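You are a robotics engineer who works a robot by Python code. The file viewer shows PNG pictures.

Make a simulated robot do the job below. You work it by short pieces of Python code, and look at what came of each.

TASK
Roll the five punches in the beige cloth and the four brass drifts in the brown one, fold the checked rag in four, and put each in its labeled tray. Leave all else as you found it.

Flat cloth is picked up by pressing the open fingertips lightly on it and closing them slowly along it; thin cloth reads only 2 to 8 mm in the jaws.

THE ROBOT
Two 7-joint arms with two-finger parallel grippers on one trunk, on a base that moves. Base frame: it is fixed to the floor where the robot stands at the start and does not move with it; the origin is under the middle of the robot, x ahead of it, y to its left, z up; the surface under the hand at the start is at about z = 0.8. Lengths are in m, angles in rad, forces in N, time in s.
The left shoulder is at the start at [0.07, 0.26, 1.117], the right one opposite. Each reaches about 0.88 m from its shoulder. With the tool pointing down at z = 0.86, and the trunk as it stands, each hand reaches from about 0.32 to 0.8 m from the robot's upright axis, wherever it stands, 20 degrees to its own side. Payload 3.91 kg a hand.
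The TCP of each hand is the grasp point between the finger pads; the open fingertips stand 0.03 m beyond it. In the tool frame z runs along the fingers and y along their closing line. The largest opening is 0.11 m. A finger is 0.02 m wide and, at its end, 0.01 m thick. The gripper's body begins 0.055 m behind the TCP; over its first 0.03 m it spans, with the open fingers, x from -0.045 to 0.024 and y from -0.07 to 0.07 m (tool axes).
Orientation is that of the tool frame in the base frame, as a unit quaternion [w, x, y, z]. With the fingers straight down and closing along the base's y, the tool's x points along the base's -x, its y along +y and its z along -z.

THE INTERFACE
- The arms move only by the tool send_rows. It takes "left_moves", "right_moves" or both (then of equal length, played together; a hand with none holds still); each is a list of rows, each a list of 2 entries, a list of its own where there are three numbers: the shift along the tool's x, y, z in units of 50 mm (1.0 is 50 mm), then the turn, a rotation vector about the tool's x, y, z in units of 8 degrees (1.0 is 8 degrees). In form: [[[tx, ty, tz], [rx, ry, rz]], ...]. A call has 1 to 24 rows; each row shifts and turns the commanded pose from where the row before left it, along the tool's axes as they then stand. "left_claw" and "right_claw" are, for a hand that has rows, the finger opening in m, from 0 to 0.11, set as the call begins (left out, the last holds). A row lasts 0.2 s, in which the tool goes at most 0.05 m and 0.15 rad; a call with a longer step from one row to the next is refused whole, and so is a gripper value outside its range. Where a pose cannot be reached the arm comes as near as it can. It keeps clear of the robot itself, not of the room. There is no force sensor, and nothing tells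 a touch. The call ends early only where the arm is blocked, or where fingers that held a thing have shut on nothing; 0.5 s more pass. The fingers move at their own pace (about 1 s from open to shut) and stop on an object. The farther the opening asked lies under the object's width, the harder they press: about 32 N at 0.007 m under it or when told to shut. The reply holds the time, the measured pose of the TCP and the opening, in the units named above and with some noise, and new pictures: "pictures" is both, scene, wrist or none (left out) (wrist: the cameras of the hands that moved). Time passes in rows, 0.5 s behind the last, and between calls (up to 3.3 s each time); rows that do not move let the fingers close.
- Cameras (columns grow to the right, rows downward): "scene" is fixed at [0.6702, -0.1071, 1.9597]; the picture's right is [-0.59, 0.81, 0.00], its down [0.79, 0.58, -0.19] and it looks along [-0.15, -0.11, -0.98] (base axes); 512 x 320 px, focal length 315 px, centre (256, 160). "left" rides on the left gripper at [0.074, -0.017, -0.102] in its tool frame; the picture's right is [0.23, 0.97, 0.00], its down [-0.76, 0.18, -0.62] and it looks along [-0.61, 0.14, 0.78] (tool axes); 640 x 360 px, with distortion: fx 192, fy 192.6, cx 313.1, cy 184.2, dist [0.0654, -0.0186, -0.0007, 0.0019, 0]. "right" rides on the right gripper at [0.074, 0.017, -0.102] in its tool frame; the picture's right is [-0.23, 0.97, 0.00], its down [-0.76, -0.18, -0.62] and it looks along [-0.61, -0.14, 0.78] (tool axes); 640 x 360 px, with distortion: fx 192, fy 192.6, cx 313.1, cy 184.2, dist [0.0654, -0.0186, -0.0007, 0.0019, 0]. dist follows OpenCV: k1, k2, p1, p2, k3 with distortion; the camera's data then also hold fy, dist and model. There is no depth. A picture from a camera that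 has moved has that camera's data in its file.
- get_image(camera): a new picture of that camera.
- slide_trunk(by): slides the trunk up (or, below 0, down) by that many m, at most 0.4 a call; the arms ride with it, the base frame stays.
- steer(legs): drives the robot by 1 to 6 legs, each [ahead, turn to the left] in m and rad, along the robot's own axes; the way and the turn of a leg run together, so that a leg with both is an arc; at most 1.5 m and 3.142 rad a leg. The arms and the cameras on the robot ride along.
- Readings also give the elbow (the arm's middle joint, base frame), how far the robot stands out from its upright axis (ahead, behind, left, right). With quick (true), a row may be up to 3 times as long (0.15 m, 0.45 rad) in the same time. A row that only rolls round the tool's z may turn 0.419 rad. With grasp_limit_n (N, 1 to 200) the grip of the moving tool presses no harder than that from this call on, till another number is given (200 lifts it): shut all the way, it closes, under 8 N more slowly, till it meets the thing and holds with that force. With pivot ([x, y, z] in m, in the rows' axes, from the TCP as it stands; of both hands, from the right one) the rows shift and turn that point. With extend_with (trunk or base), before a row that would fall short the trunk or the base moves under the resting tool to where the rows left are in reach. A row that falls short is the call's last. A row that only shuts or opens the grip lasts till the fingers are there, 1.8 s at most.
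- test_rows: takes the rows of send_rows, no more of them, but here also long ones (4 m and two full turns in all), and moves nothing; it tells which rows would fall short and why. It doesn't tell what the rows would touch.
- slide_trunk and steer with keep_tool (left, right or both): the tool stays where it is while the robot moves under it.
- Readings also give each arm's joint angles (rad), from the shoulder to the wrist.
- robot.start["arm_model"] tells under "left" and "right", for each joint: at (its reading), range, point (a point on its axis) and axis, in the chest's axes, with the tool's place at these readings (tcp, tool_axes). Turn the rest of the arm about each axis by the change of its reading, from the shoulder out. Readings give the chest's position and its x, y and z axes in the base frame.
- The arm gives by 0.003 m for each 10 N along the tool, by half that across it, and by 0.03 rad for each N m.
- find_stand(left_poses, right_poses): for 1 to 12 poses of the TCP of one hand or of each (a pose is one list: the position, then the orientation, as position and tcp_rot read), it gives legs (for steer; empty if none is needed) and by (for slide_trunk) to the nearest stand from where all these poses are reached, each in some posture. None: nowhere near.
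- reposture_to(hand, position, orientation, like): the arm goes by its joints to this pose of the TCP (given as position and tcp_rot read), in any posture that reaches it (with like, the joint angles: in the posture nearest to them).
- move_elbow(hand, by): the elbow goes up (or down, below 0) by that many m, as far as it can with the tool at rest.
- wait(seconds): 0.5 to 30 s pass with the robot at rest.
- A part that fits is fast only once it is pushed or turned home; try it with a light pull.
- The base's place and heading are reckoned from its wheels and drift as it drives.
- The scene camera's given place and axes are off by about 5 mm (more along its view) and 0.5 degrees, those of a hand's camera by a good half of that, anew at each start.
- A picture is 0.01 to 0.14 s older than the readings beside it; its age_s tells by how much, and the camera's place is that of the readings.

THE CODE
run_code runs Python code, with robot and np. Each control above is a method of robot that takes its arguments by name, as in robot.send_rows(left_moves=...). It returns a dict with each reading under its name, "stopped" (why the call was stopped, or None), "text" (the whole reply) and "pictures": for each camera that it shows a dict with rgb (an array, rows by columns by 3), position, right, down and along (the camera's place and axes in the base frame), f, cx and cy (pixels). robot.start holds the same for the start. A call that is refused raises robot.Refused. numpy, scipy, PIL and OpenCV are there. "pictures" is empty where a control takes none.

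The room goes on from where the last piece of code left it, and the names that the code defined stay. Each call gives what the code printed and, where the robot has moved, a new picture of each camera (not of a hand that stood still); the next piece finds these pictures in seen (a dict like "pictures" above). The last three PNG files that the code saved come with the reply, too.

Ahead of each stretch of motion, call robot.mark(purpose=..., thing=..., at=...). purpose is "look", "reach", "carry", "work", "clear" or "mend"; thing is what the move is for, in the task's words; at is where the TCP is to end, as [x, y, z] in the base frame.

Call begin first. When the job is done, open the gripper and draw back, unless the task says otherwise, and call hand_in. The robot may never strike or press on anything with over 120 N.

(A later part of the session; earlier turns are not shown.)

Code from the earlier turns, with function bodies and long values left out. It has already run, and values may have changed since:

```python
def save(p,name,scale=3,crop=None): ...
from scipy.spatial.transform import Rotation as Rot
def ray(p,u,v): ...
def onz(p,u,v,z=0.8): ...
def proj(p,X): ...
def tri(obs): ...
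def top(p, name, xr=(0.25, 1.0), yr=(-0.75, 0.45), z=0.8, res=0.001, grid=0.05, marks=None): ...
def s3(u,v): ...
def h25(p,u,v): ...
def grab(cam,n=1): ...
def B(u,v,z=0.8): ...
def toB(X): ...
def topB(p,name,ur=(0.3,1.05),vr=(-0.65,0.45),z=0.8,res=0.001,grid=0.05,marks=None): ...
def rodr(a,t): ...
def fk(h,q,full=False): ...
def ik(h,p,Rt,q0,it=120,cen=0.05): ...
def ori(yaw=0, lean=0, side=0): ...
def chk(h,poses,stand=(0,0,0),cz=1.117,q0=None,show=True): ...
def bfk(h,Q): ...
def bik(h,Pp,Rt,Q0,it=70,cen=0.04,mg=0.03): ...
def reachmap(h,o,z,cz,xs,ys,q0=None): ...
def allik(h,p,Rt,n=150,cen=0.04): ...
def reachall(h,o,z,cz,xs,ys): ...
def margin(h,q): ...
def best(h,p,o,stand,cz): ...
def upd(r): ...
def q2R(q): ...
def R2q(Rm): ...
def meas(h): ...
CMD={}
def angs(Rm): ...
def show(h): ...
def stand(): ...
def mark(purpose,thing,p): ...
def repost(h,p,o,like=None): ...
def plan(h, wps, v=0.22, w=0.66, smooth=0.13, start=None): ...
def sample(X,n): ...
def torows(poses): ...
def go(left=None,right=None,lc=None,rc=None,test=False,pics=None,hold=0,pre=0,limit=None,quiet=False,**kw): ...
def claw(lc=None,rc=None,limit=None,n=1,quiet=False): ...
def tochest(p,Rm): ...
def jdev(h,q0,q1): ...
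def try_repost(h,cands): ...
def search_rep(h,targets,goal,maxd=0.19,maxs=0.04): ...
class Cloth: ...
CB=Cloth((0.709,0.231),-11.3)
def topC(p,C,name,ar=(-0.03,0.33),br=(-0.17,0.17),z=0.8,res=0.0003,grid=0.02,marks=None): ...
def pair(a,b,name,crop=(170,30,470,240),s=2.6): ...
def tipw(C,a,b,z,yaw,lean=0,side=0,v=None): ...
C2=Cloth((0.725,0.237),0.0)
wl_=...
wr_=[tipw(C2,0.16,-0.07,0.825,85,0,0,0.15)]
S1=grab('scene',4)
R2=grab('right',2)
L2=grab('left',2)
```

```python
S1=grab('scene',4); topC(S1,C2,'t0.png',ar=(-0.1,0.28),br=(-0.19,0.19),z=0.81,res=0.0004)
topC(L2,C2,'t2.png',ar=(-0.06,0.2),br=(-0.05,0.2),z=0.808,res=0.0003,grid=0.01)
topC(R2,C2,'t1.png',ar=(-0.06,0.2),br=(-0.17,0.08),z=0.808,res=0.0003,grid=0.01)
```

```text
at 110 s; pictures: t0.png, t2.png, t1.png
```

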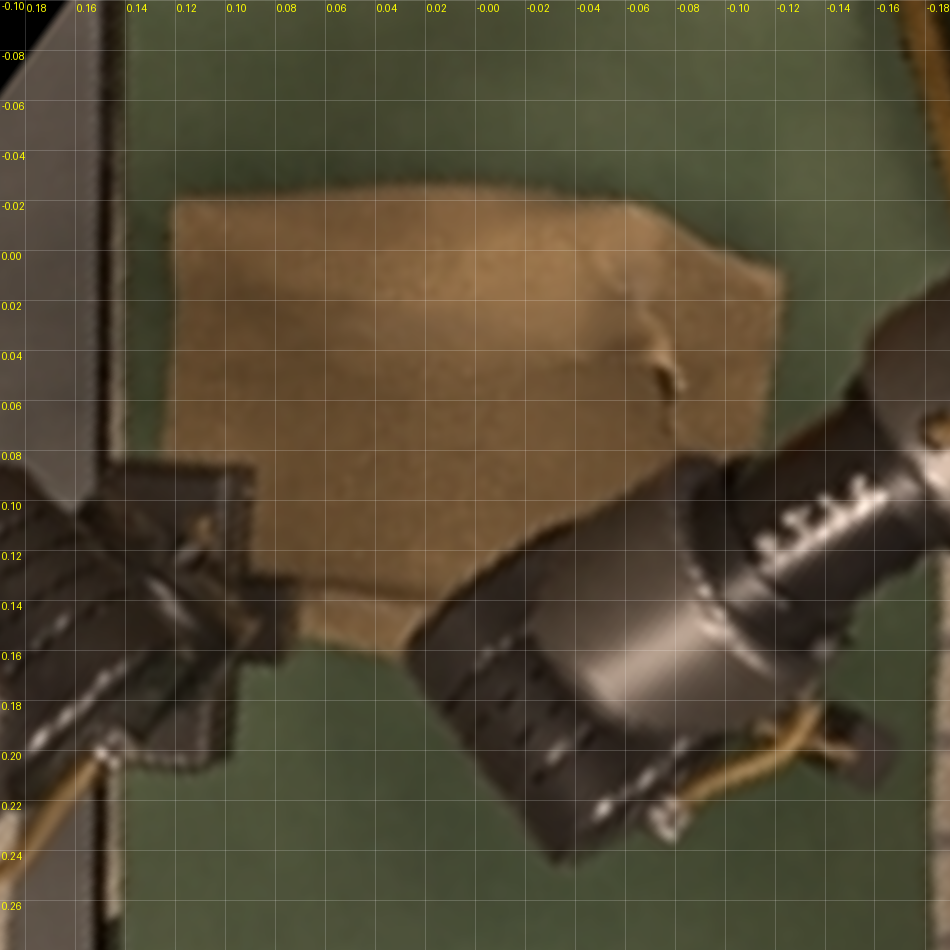

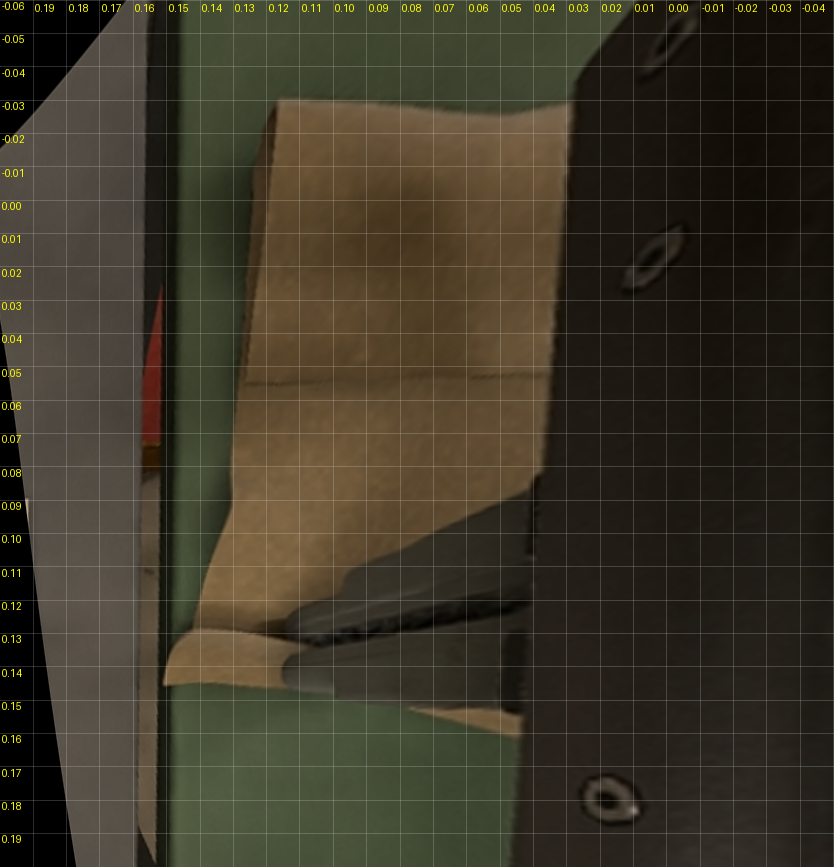

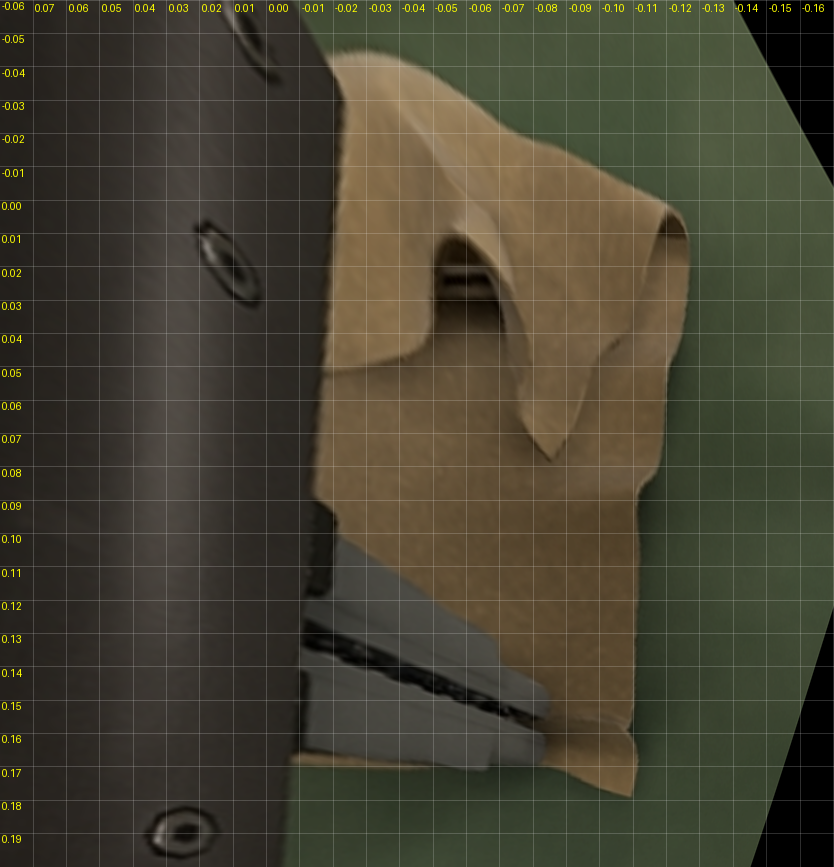

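```python
def wind(Lf,b0,b1,yaw0,lean_end,v=0.1,a0=0.033,side=0):
    pts=[]
    for ang,f,piv,used in [(25,0.1,(a0,0.803),0),(55,0.25,(a0,0.803),0),(90,0.45,(a0,0.803),0),(125,0.65,(a0-0.013,0.822),0.024),(155,0.85,(a0-0.013,0.822),0.024)]:
        r=Lf-0.008-used; pts.append((piv[0]+r*np.cos(np.radians(ang)),piv[1]+r*np.sin(np.radians(ang)),f))
    pts.append((a0-0.045-(Lf-0.056-0.011),0.813,1.0))
    return [tipw(C2,a,b0+(b1-b0)*f,z,yaw0-5+10*f,lean_end*f,side*f,v) for a,z,f in pts]
for le,re in [(15,20),(8,15),(0,10)]:
    wl_=wind(0.104,0.102,0.08,-90,le); wr_=wind(0.121,-0.07,-0.092,90,re)
    go(left=wl_,right=wr_,test=True)
print([C2.inv(w[0]).round(3) for w in wl_],[C2.inv(w[0]).round(3) for w in wr_])
```

```text
test 20 rows: left hand would fall short: row 16, 17, 18, 19, 20 (row 16: joint 3 at its end (1 is at the shoulder); short by 0.013 m and 0.017 rad; the last pose is in reach with the trunk moved by -0.05 m; with extend_with the robot looks for a place from which the rows are in reach)
test 20 rows: left hand would fall short: row 18, 19, 20 (row 18: joint 3 at its end (1 is at the shoulder); short by 0.008 m and 0.0 rad; another posture of the arm reaches the last pose; with extend_with the robot looks for a place from which the rows are in reach)
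test 20 rows: every row is in reach
[array([0.12 , 0.1  , 0.874]), array([0.088, 0.097, 0.912]), array([0.033, 0.092, 0.929]), array([-0.021,  0.088,  0.911]), array([-0.045,  0.083,  0.882]), array([-0.049,  0.08 ,  0.843])] [array([ 0.135, -0.072,  0.881]), array([ 0.097, -0.076,  0.926]), array([ 0.031, -0.08 ,  0.946]), array([-0.034, -0.084,  0.925]), array([-0.065, -0.089,  0.889]), array([-0.071, -0.092,  0.843])]
at 110 s; pictures: scene
```

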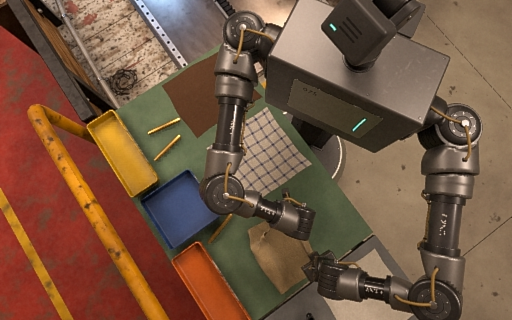

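```python
mark('work','beige cloth',wl_[-1][0])
go(left=wl_[:5],right=wr_[:5],lc=0.0,rc=0.0,limit=25,pre=1)
R2=grab('right',2); L2=grab('left',2); pair(L2,R2,'p.png',crop=(140,30,480,240),s=2.3)
S1=grab('scene',4); topC(S1,C2,'t0.png',ar=(-0.14,0.2),br=(-0.19,0.19),z=0.81,res=0.0004)
```

```text
left: p=[0.77  0.32  0.882] yaw/lean/side=[-86.5   0.    0.2] w=0.0023 q=[1.536, -0.04, -2.162, 0.846, -1.084, 0.349, 0.56] elbow=[0.54 0.34 1.24] dev=[-0.6 -0.7 -0.2]mm 0.2deg t 114.6 cz 1.2668
right: p=[0.79  0.148 0.89 ] yaw/lean/side=[93.4  8.5  0.2] w=0.0023 q=[1.566, 0.0, -2.093, 1.086, -1.086, 0.377, 1.569] elbow=[ 0.76 -0.06  1.25] dev=[-0.3 -0.4  0.7]mm 0.2deg t 114.6 cz 1.2668
at 115 s; pictures: scene, right, left, p.png, t0.png
```

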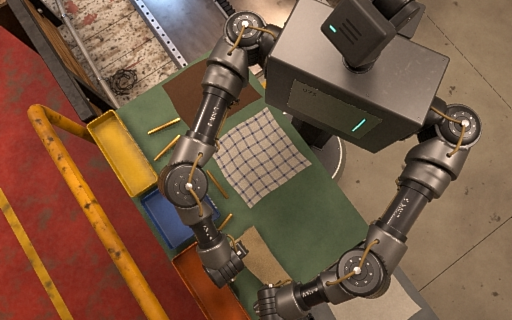

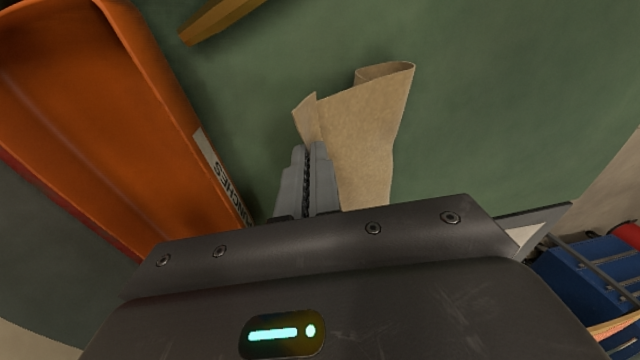

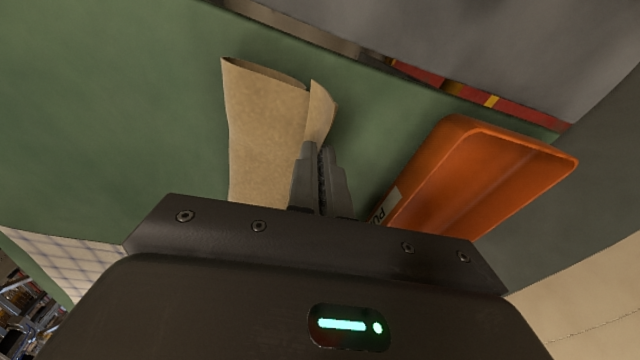

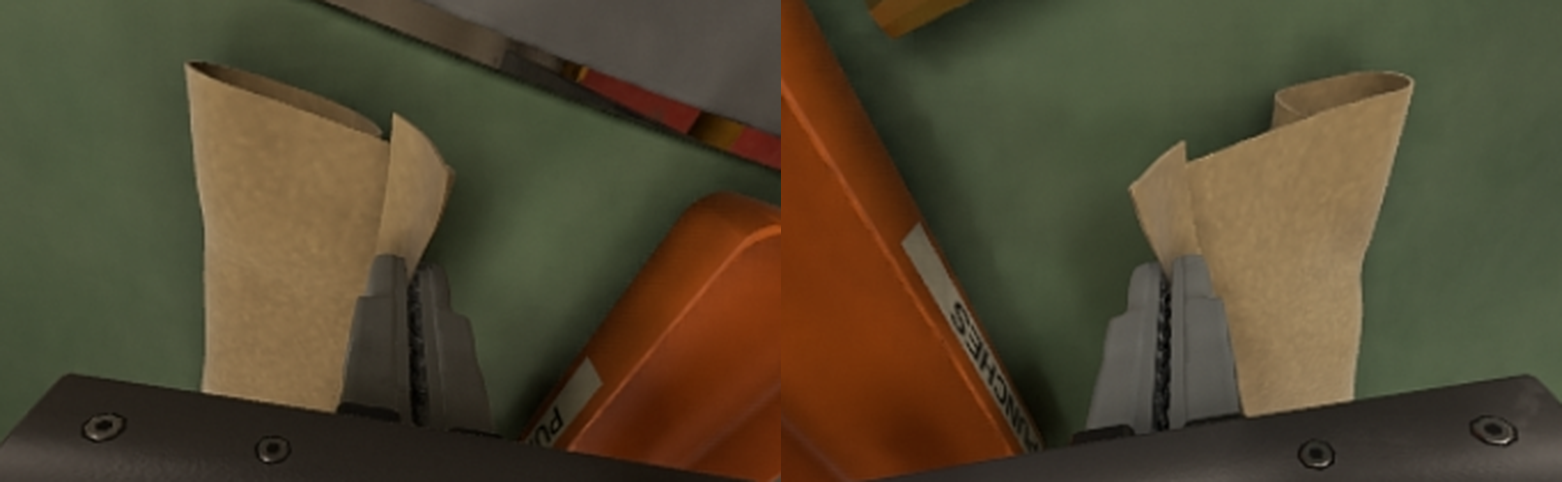

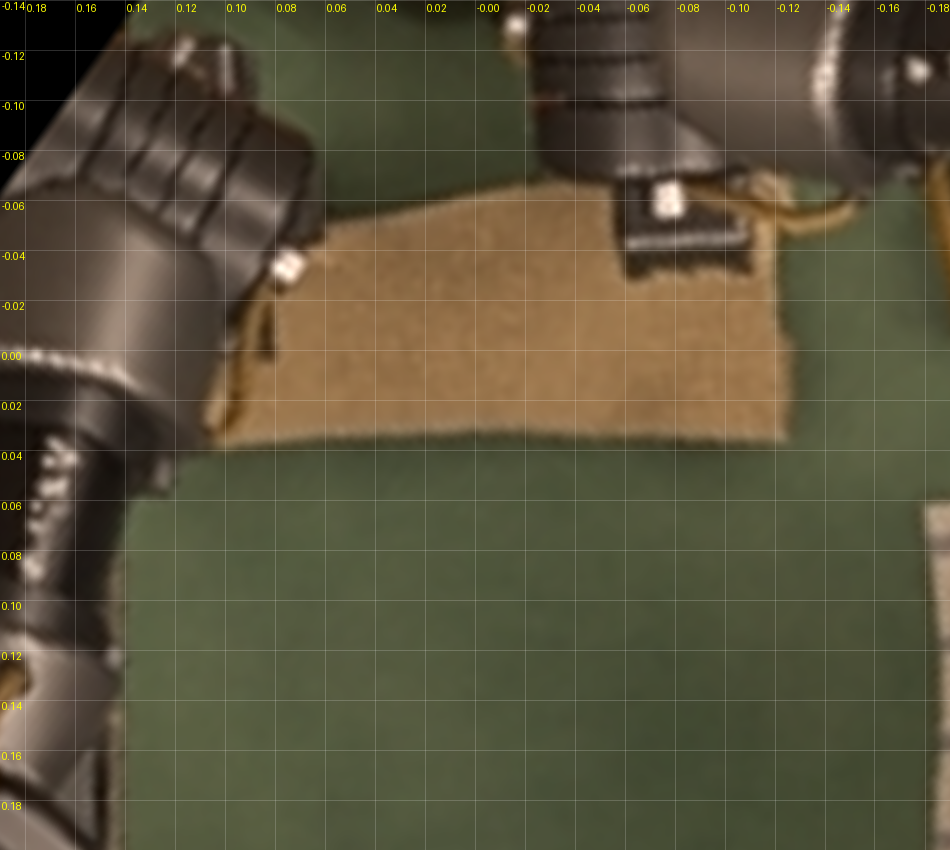

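```python
e_l=[tipw(C2,-0.057,0.08,0.813,-85,0,0,0.07)]; e_r=[tipw(C2,-0.074,-0.092,0.813,95,8,0,0.07)]
s_l=[tipw(C2,-0.072,0.08,0.810,-85,-4,0,0.06),tipw(C2,-0.097,0.08,0.812,-85,-10,0,0.06),tipw(C2,-0.085,0.07,0.86,-88,-10,0,0.1)]
s_r=[tipw(C2,-0.088,-0.092,0.810,95,3,0,0.06),tipw(C2,-0.108,-0.092,0.812,95,-4,0,0.06),tipw(C2,-0.095,-0.11,0.86,92,-4,8,0.1)]
go(left=e_l+s_l,right=e_r+s_r,test=True)
go(left=e_l,right=e_r)
R2=grab('right',2); L2=grab('left',2); pair(L2,R2,'p0.png',crop=(140,30,480,240),s=2.3)
claw(lc=0.022,rc=0.022,limit=200)
R2=grab('right',2); L2=grab('left',2); pair(L2,R2,'p.png',crop=(140,30,480,240),s=2.3)
```

```text
test 11 rows: every row is in reach
left: p=[0.781 0.317 0.843] yaw/lean/side=[-85.3   0.1   0.3] w=0.0023 q=[1.431, -0.15, -2.265, 0.59, -1.038, 0.449, 0.513] elbow=[0.55 0.3  1.2 ] dev=[-0.8 -0.3 -0.5]mm 0.5deg t 116.0 cz 1.2668
right: p=[0.804 0.145 0.843] yaw/lean/side=[94.7  8.   0.2] w=0.0023 q=[1.475, -0.038, -2.159, 0.93, -1.03, 0.393, 1.47] elbow=[ 0.75 -0.05  1.21] dev=[0.4 0.  0.4]mm 0.3deg t 116.0 cz 1.2668
left: p=[0.781 0.317 0.842] yaw/lean/side=[-84.8   0.1   0.3] w=0.0224 q=[1.429, -0.15, -2.264, 0.588, -1.04, 0.447, 0.518] elbow=[0.55 0.3  1.2 ] dev=[-0.8 -0.5 -0.6]mm 0.4deg t 116.8 cz 1.2668
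right: p=[0.804 0.145 0.843] yaw/lean/side=[94.7  8.   0.2] w=0.022 q=[1.475, -0.04, -2.159, 0.93, -1.03, 0.393, 1.47] elbow=[ 0.75 -0.05  1.21] dev=[ 0.5 -0.2  0.2]mm 0.3deg t 116.8 cz 1.2668
at 117 s; pictures: scene, right, left, p0.png, p.png
```

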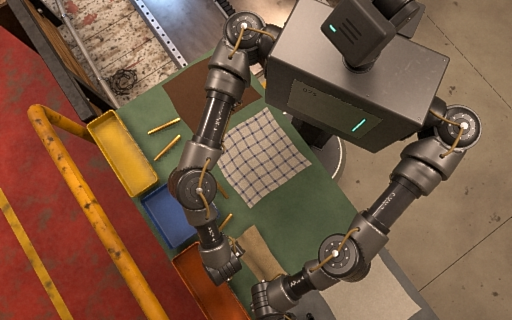

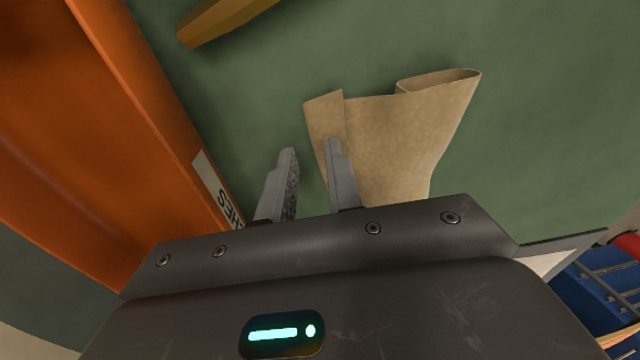

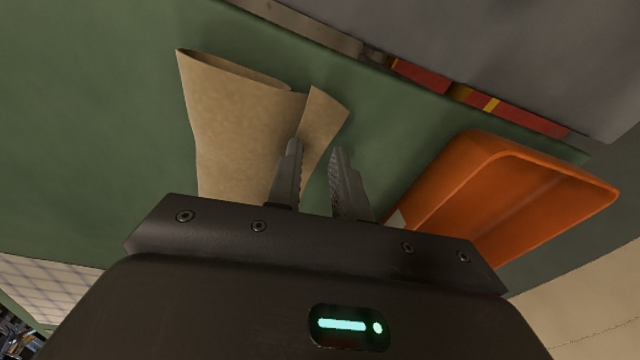

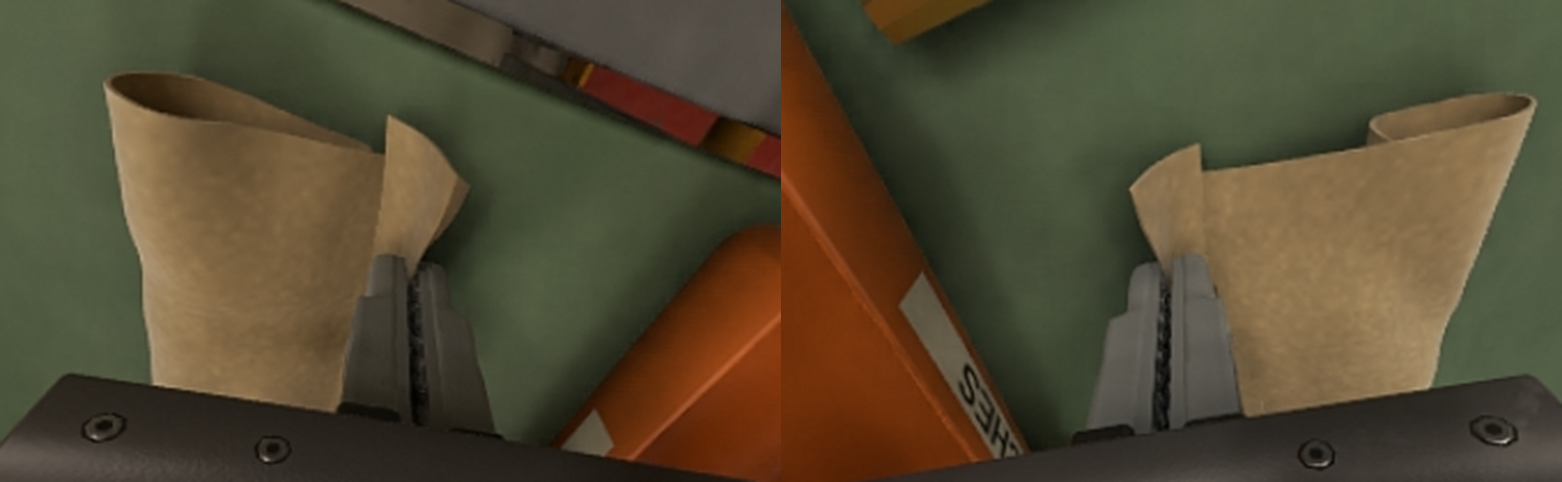

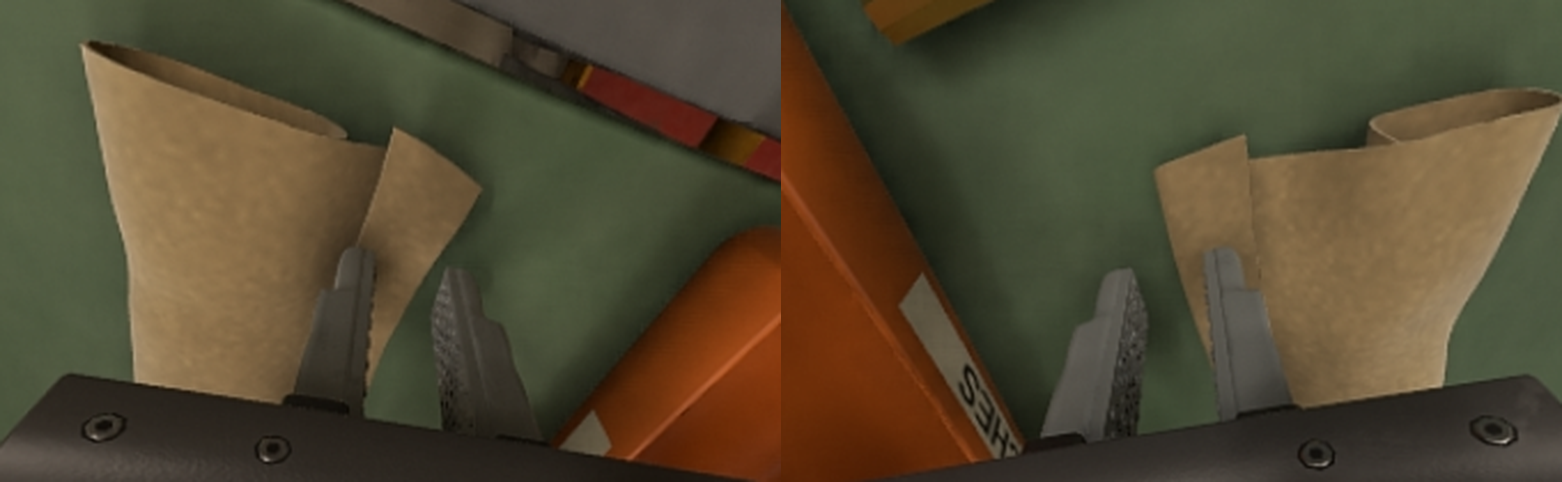

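```python
s_l=[tipw(C2,-0.066,0.08,0.8075,-85,-1,0,0.05),tipw(C2,-0.099,0.08,0.808,-85,-8,0,0.06),tipw(C2,-0.092,0.075,0.855,-88,-12,0,0.1)]
s_r=[tipw(C2,-0.083,-0.092,0.8075,95,4,0,0.05),tipw(C2,-0.113,-0.092,0.808,95,-4,0,0.06),tipw(C2,-0.105,-0.115,0.855,92,-6,8,0.1)]
mark('clear','beige cloth',s_l[-1][0])
go(left=s_l,right=s_r,smooth=0.08)
R2=grab('right',2); L2=grab('left',2); pair(L2,R2,'p.png',crop=(140,30,480,240),s=2.3)
S1=grab('scene',4); topC(S1,C2,'t0.png',ar=(-0.18,0.12),br=(-0.19,0.19),z=0.81,res=0.0004)
```

```text
left: p=[0.81  0.312 0.884] yaw/lean/side=[-87.8 -12.2   0.2] w=0.0224 q=[1.518, 0.012, -2.07, 0.92, -0.942, 0.143, 0.569] elbow=[0.54 0.35 1.23] dev=[-0.5 -0.3  0.1]mm 0.3deg t 118.8 cz 1.2672
right: p=[0.827 0.118 0.885] yaw/lean/side=[91.9 -6.2  7.9] w=0.022 q=[1.585, 0.183, -2.087, 1.396, -0.946, -0.03, 1.698] elbow=[ 0.79 -0.13  1.26] dev=[-0.  -0.3  0.2]mm 0.3deg t 118.8 cz 1.2672
at 119 s; pictures: scene, right, left, p.png, t0.png
```

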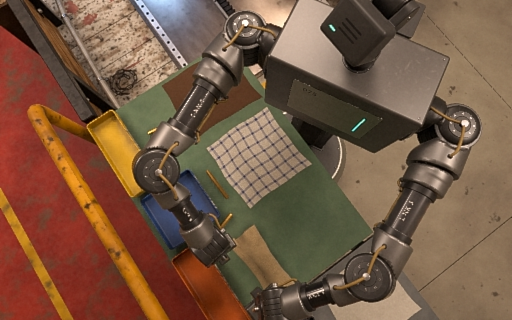

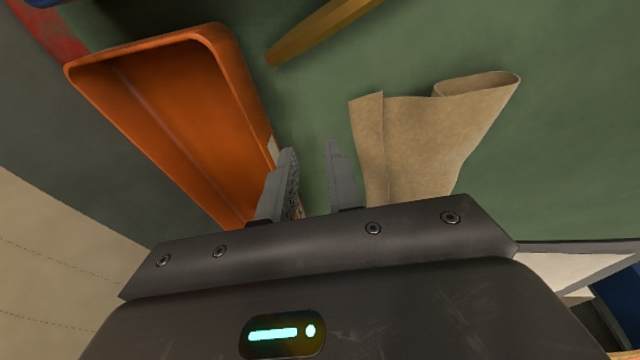

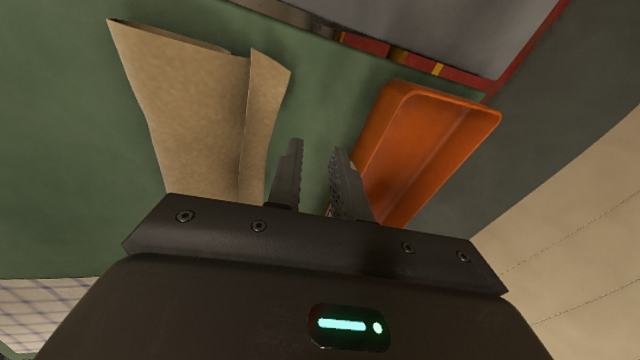

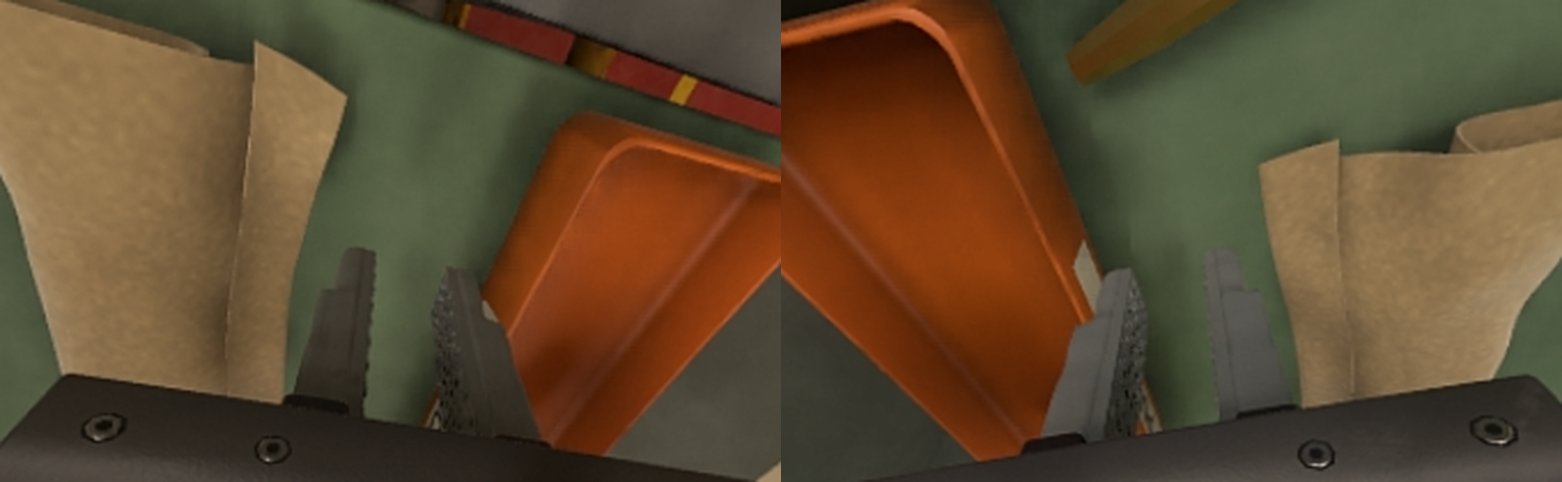

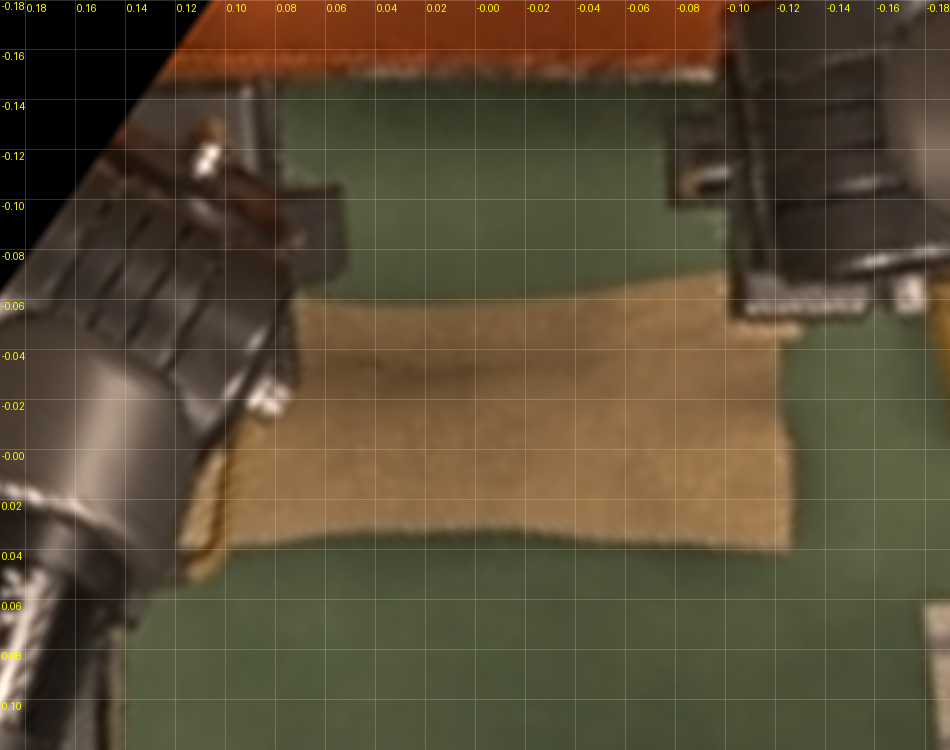

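```python
st,cz=stand()
for hd in (-32,-36):
    s2=(st[0],st[1],hd); print(hd)
    for nm,h,p,o in [('D2','left',(0.711,-0.07,0.832),(-90,0,0)),('D2dst','left',(0.58,-0.385,0.84),(-90,0,0)),('D3','right',(0.78,-0.315,0.832),(11,0,0)),('D4','right',(0.74,-0.392,0.832),(-9,0,0)),('dst','right',(0.56,-0.41,0.84),(90,0,0)),
        ('flap','left',(0.645,-0.325,0.83),(-90,0,0)),('flap','right',(0.645,-0.485,0.83),(90,0,0)),('flapend','left',(0.51,-0.32,0.85),(-90,-8,-12)),
        ('tail','left',(0.55,-0.31,0.83),(-90,0,0)),('tailend','right',(0.77,-0.47,0.84),(90,0,0)),('tailtop','right',(0.73,-0.47,0.93),(90,0,0))]:
        print('  ',nm,h,best(h,p,o,s2,cz))
topB(R2,'t1.png',res=0.0003,z=0.808,ur=(0.7,0.92),vr=(-0.05,0.2),grid=0.01)
```

```text
-32
   D2 left m=0.28 q=[ 1.36  0.62 -1.96  2.05 -1.19 -0.38  1.94] elb=[0.38 0.46 1.19]
   D2dst left m=0.11 q=[ 1.35 -0.3  -1.88  1.17 -1.27 -0.1   2.04] elb=[0.41 0.12 1.18]
   D3 right m=0.04 q=[ 0.94 -0.36 -0.39  0.51 -0.94 -1.43  0.69] elb=[ 0.37 -0.12  1.08]
   D4 right m=0.18 q=[ 1.31 -0.15 -1.76  0.7  -1.28 -0.06  2.04] elb=[ 0.43 -0.17  1.17]
   dst right m=0.31 q=[ 1.43  0.29 -1.98  1.8  -1.16 -0.23  0.93] elb=[ 0.44 -0.34  1.2 ]
   flap left m=0.25 q=[ 1.36 -0.07 -1.91  1.36 -1.22 -0.14  2.01] elb=[0.43 0.2  1.18]
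   flap right m=0.30 q=[ 1.39  0.25 -1.9   1.3  -1.16 -0.07  0.51] elb=[ 0.44 -0.32  1.19]
   flapend left m=0.14 q=[ 1.35 -0.26 -1.95  1.77 -1.31 -0.52  2.61] elb=[0.42 0.14 1.18]
   tail left m=0.22 q=[ 1.35 -0.17 -1.93  1.58 -1.25 -0.22  2.31] elb=[0.43 0.17 1.17]
   tailend right m=0.24 q=[ 1.01 -0.16 -0.25  0.45 -0.9  -1.41 -0.97] elb=[ 0.4  -0.19  1.1 ]
   tailtop right m=0.26 q=[ 1.6   0.02 -2.01  1.02 -1.21  0.25  0.48] elb=[ 0.45 -0.24  1.27]
-36
   D2 left m=0.28 q=[ 1.33  0.71 -1.95  2.11 -1.19 -0.42  1.98] elb=[0.36 0.48 1.18]
   D2dst left m=0.19 q=[ 1.36 -0.21 -1.89  1.28 -1.25 -0.12  2.13] elb=[0.42 0.15 1.18]
   D3 right NO 0.037
   D4 right m=0.07 q=[ 0.68 -0.33 -0.34  0.96 -0.17 -1.71  0.17] elb=[ 0.32 -0.13  1.01]
   dst right m=0.31 q=[ 1.43  0.21 -1.98  1.72 -1.16 -0.2   0.87] elb=[ 0.44 -0.31  1.2 ]
   flap left m=0.26 q=[ 1.37  0.01 -1.91  1.46 -1.21 -0.16  2.08] elb=[0.44 0.24 1.18]
   flap right m=0.29 q=[ 1.39  0.14 -1.9   1.19 -1.17 -0.04  0.44] elb=[ 0.44 -0.28  1.19]
   flapend left m=0.16 q=[ 1.37 -0.22 -1.98  1.83 -1.3  -0.53  2.7 ] elb=[0.42 0.15 1.18]
   tail left m=0.23 q=[ 1.35 -0.11 -1.94  1.65 -1.24 -0.24  2.38] elb=[0.43 0.19 1.18]
   tailend right m=0.14 q=[ 1.02 -0.26 -0.25  0.41 -0.56 -1.42 -1.3 ] elb=[ 0.4  -0.16  1.1 ]
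   tailtop right m=0.24 q=[ 1.59 -0.11 -2.03  0.85 -1.22  0.31  0.38] elb=[ 0.44 -0.19  1.26]
at 119 s; pictures: t1.png
```

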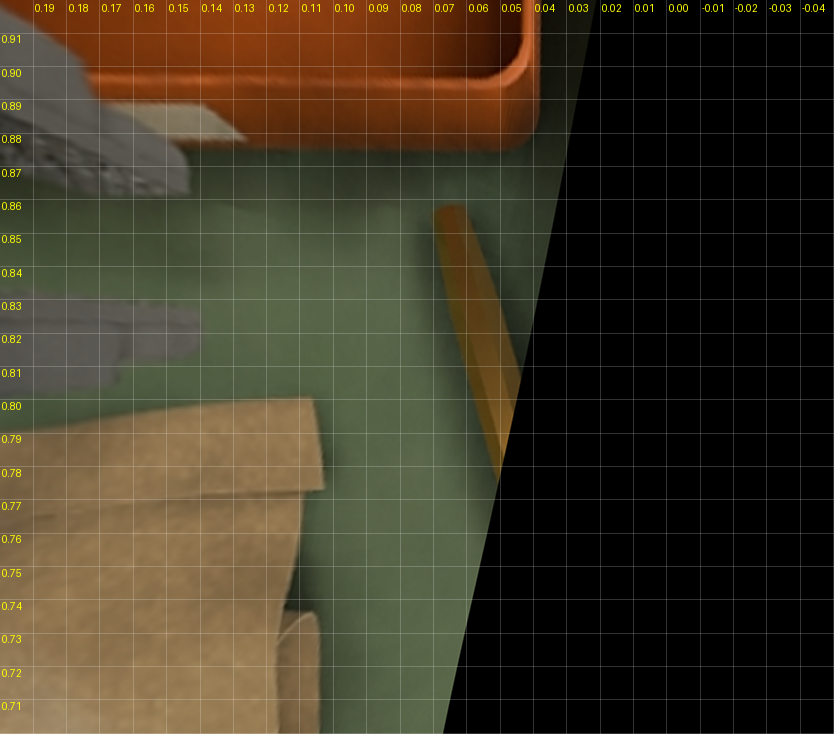

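```python
HD2=-32.0
def pre_turn(p,yaw,hd_new):
    st,_=stand(); dlt=st[2]-hd_new; Rz=Rot.from_euler('z',dlt,degrees=True).as_matrix(); c=np.array([st[0],st[1],0])
    return Rz@(np.array(p)-c)+c,(yaw+dlt,0,0)
pL,oL=pre_turn((0.70,-0.075,0.93),-90,HD2); print(pL,oL)
g=np.array([0.79,0.0495,0.832]); og=ori(194.5,0,-4)
wl_=[(CMD['left'][0]+[-0.03,0,0.04],None),(pL,oL)]
wr_=[(CMD['right'][0]+[-0.01,-0.01,0.03],None),(g-0.07*og[:,2],og)]
go(left=wl_,right=wr_+[(g,None)],test=True)
mark('reach','brass drift',g)
go(left=wl_,right=wr_,lc=0.04,rc=0.028)
R2=grab('right',3); topB(R2,'t1.png',res=0.0002,z=0.808,ur=(0.7,0.9),vr=(-0.05,0.15),grid=0.01)
S1=grab('scene',4); topC(S1,C2,'t0.png',ar=(-0.18,0.12),br=(-0.19,0.19),z=0.81,res=0.0004)
```

```text
[0.487 0.317 0.93 ] (np.float64(-30.33421820404007), 0, 0)
test 18 rows: every row is in reach
left: p=[0.486 0.316 0.929] yaw/lean/side=[-30.4   0.2   0.1] w=0.0403 q=[1.649, 0.583, -2.018, 2.272, -1.216, -0.202, 2.196] elbow=[0.4  0.51 1.28] dev=[-0.4 -0.2 -0.9]mm 0.3deg t 122.6 cz 1.2679
right: p=[0.789 0.054 0.902] yaw/lean/side=[-165.6   -0.2   -4. ] w=0.0281 q=[1.714, 0.166, -2.243, 1.567, -0.991, 0.161, 0.051] elbow=[ 0.79 -0.12  1.3 ] dev=[-0.5 -0.4  0.4]mm 0.2deg t 122.6 cz 1.2679
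at 123 s; pictures: scene, right, left, t1.png, t0.png
```

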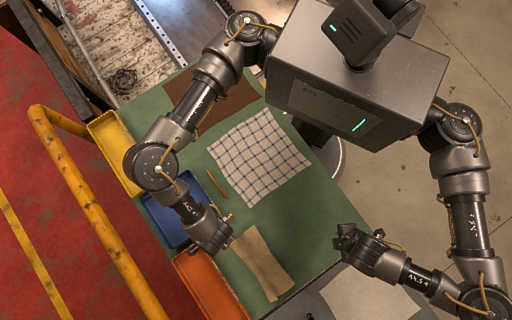

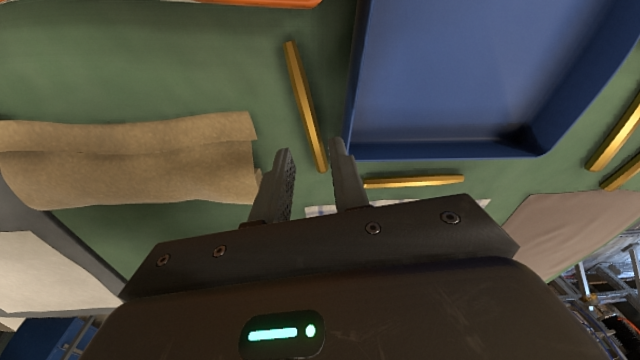

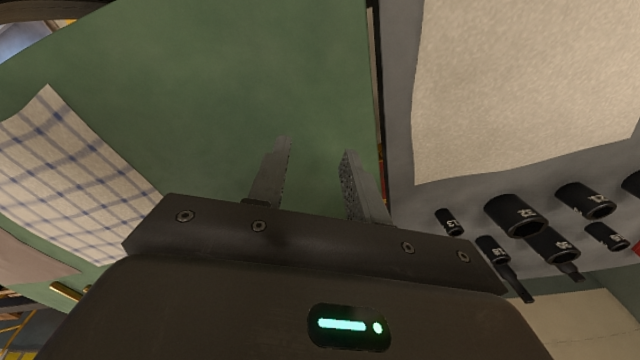

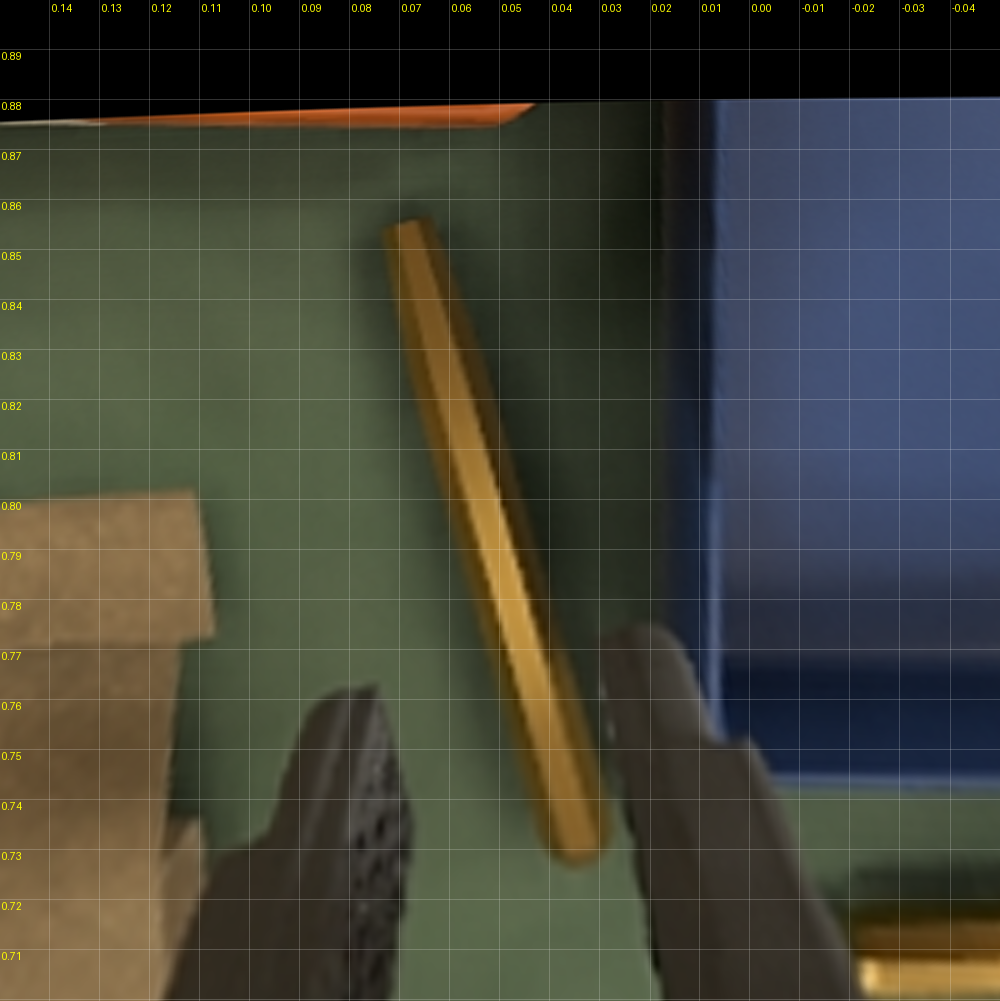

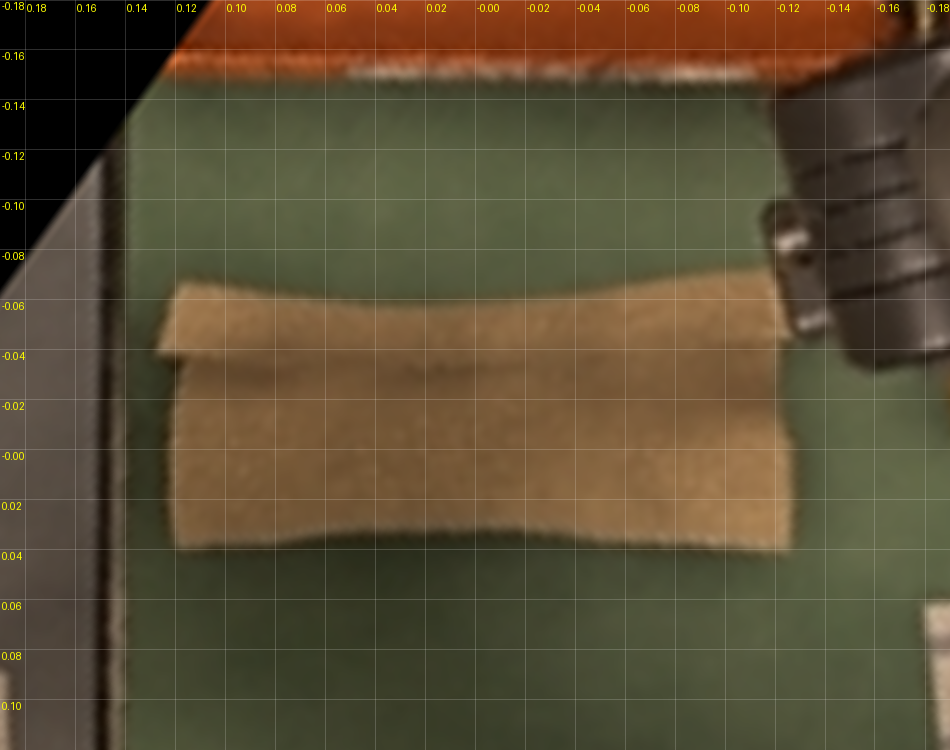

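```python
og=ori(194.9,0,-4); g=np.array([0.79,0.0522,0.8028])-0.03*og[:,2]
go(right=[(g-0.03*og[:,2],og,0.12),(g,None,0.06)])
claw(rc=0.0)
R2=grab('right',2); save(R2,'r0.png',4,crop=(160,30,460,240))
```

```text
right: p=[0.79  0.054 0.833] yaw/lean/side=[-165.2   -0.3   -4.1] w=0.0281 q=[1.548, 0.148, -2.229, 1.424, -0.981, 0.079, -0.045] elbow=[ 0.78 -0.12  1.24] dev=[0.1 0.1 0.5]mm 0.3deg t 124.2 cz 1.2673
right: p=[0.789 0.054 0.833] yaw/lean/side=[-165.2   -0.3   -4.1] w=0.0144 q=[1.548, 0.15, -2.229, 1.428, -0.981, 0.075, -0.044] elbow=[ 0.78 -0.12  1.24] dev=[-0.5 -0.5  0.3]mm 0.3deg t 124.7 cz 1.2673
at 125 s; pictures: scene, right, r0.png
```

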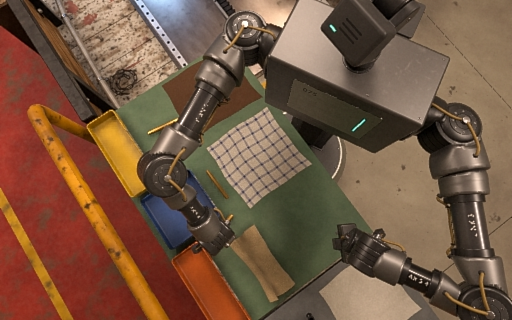

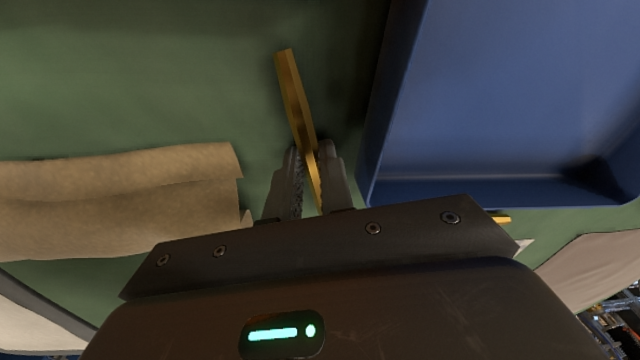

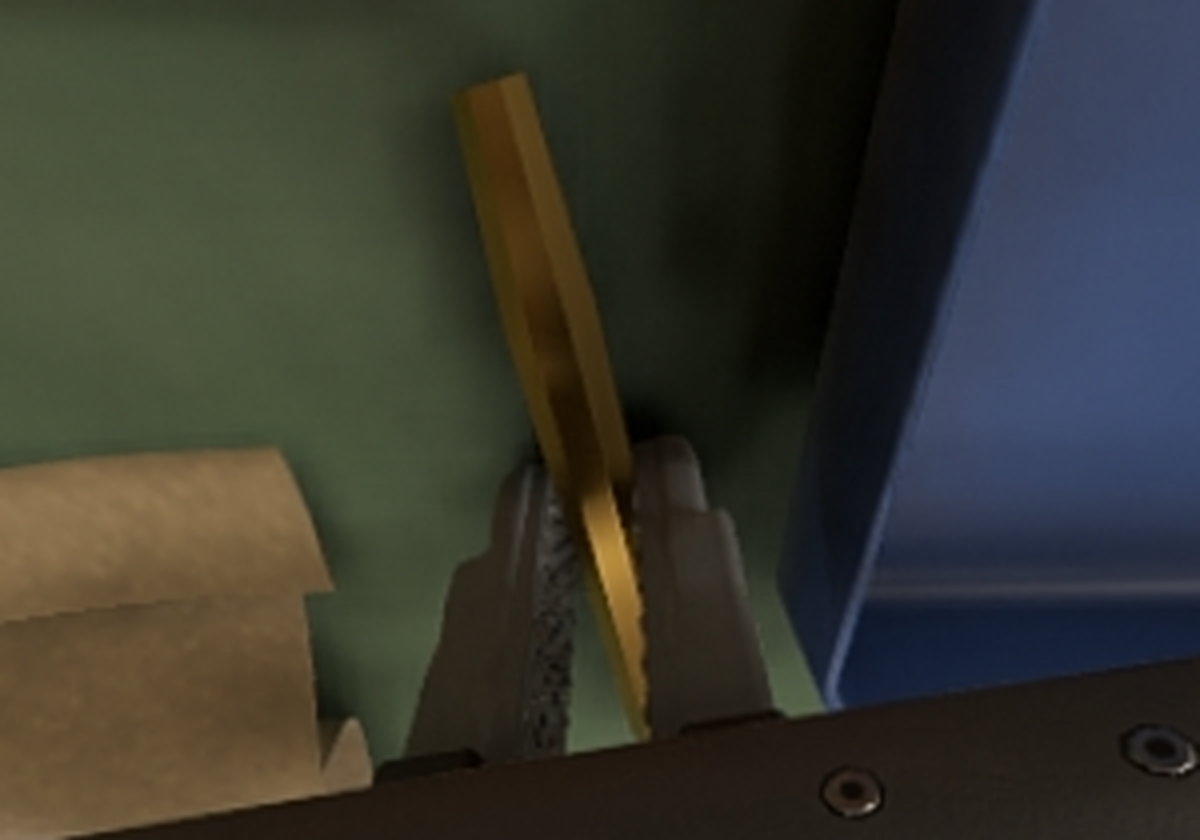

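```python
pR,oR=pre_turn((0.588,-0.405,0.915),90,HD2); print(pR,oR)
mark('carry','brass drift',(0.588,-0.405,0.835))
go(right=[(g-0.06*og[:,2],None,0.15),(pR,oR)])
st,_=stand()
r=upd(robot.steer(legs=[[0,float(np.radians(HD2-st[2]))]]))
for h in ('left','right'): CMD[h]=meas(h); show(h)
print(stand())
R2=grab('right',3); L2=grab('left',3); S1=grab('scene',4)
topB(S1,'t0.png',res=0.0005,z=0.803,ur=(0.33,0.9),vr=(-0.62,0.1),grid=0.02)
topB(R2,'t1.png',res=0.0005,z=0.803,ur=(0.33,0.9),vr=(-0.62,0.1),grid=0.02)
topB(L2,'t2.png',res=0.0005,z=0.803,ur=(0.33,0.9),vr=(-0.62,0.1),grid=0.02)
```

```text
[0.715 0.053 0.915] (np.float64(149.66578179595993), 0, 0)
right: p=[0.715 0.053 0.916] yaw/lean/side=[149.7   0.   -0.1] w=0.0141 q=[1.641, 0.243, -1.995, 1.847, -1.161, -0.042, 1.021] elbow=[ 0.79 -0.15  1.28] dev=[ 0.1 -0.3  0.9]mm 0.1deg t 127.1 cz 1.2642
left: p=[ 0.7   -0.086  0.929] yaw/lean/side=[-91.7   0.    0.2] w=0.0403 q=[1.66, 0.585, -2.014, 2.279, -1.222, -0.192, 2.201] elbow=[0.83 0.09 1.28] dev=[0. 0. 0.]mm 0.0deg t 130.3 cz 1.2641
right: p=[ 0.579 -0.414  0.916] yaw/lean/side=[88.4  0.  -0. ] w=0.0141 q=[1.639, 0.243, -1.993, 1.847, -1.162, -0.044, 1.025] elbow=[ 0.44 -0.58  1.28] dev=[0. 0. 0.]mm 0.0deg t 130.3 cz 1.2641
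((np.float64(0.2524021076991139), np.float64(-0.06487885656394451), np.float64(-33.55764048045577)), np.float64(1.2641))
at 130 s; pictures: scene, right, left, t0.png, t1.png, t2.png
```

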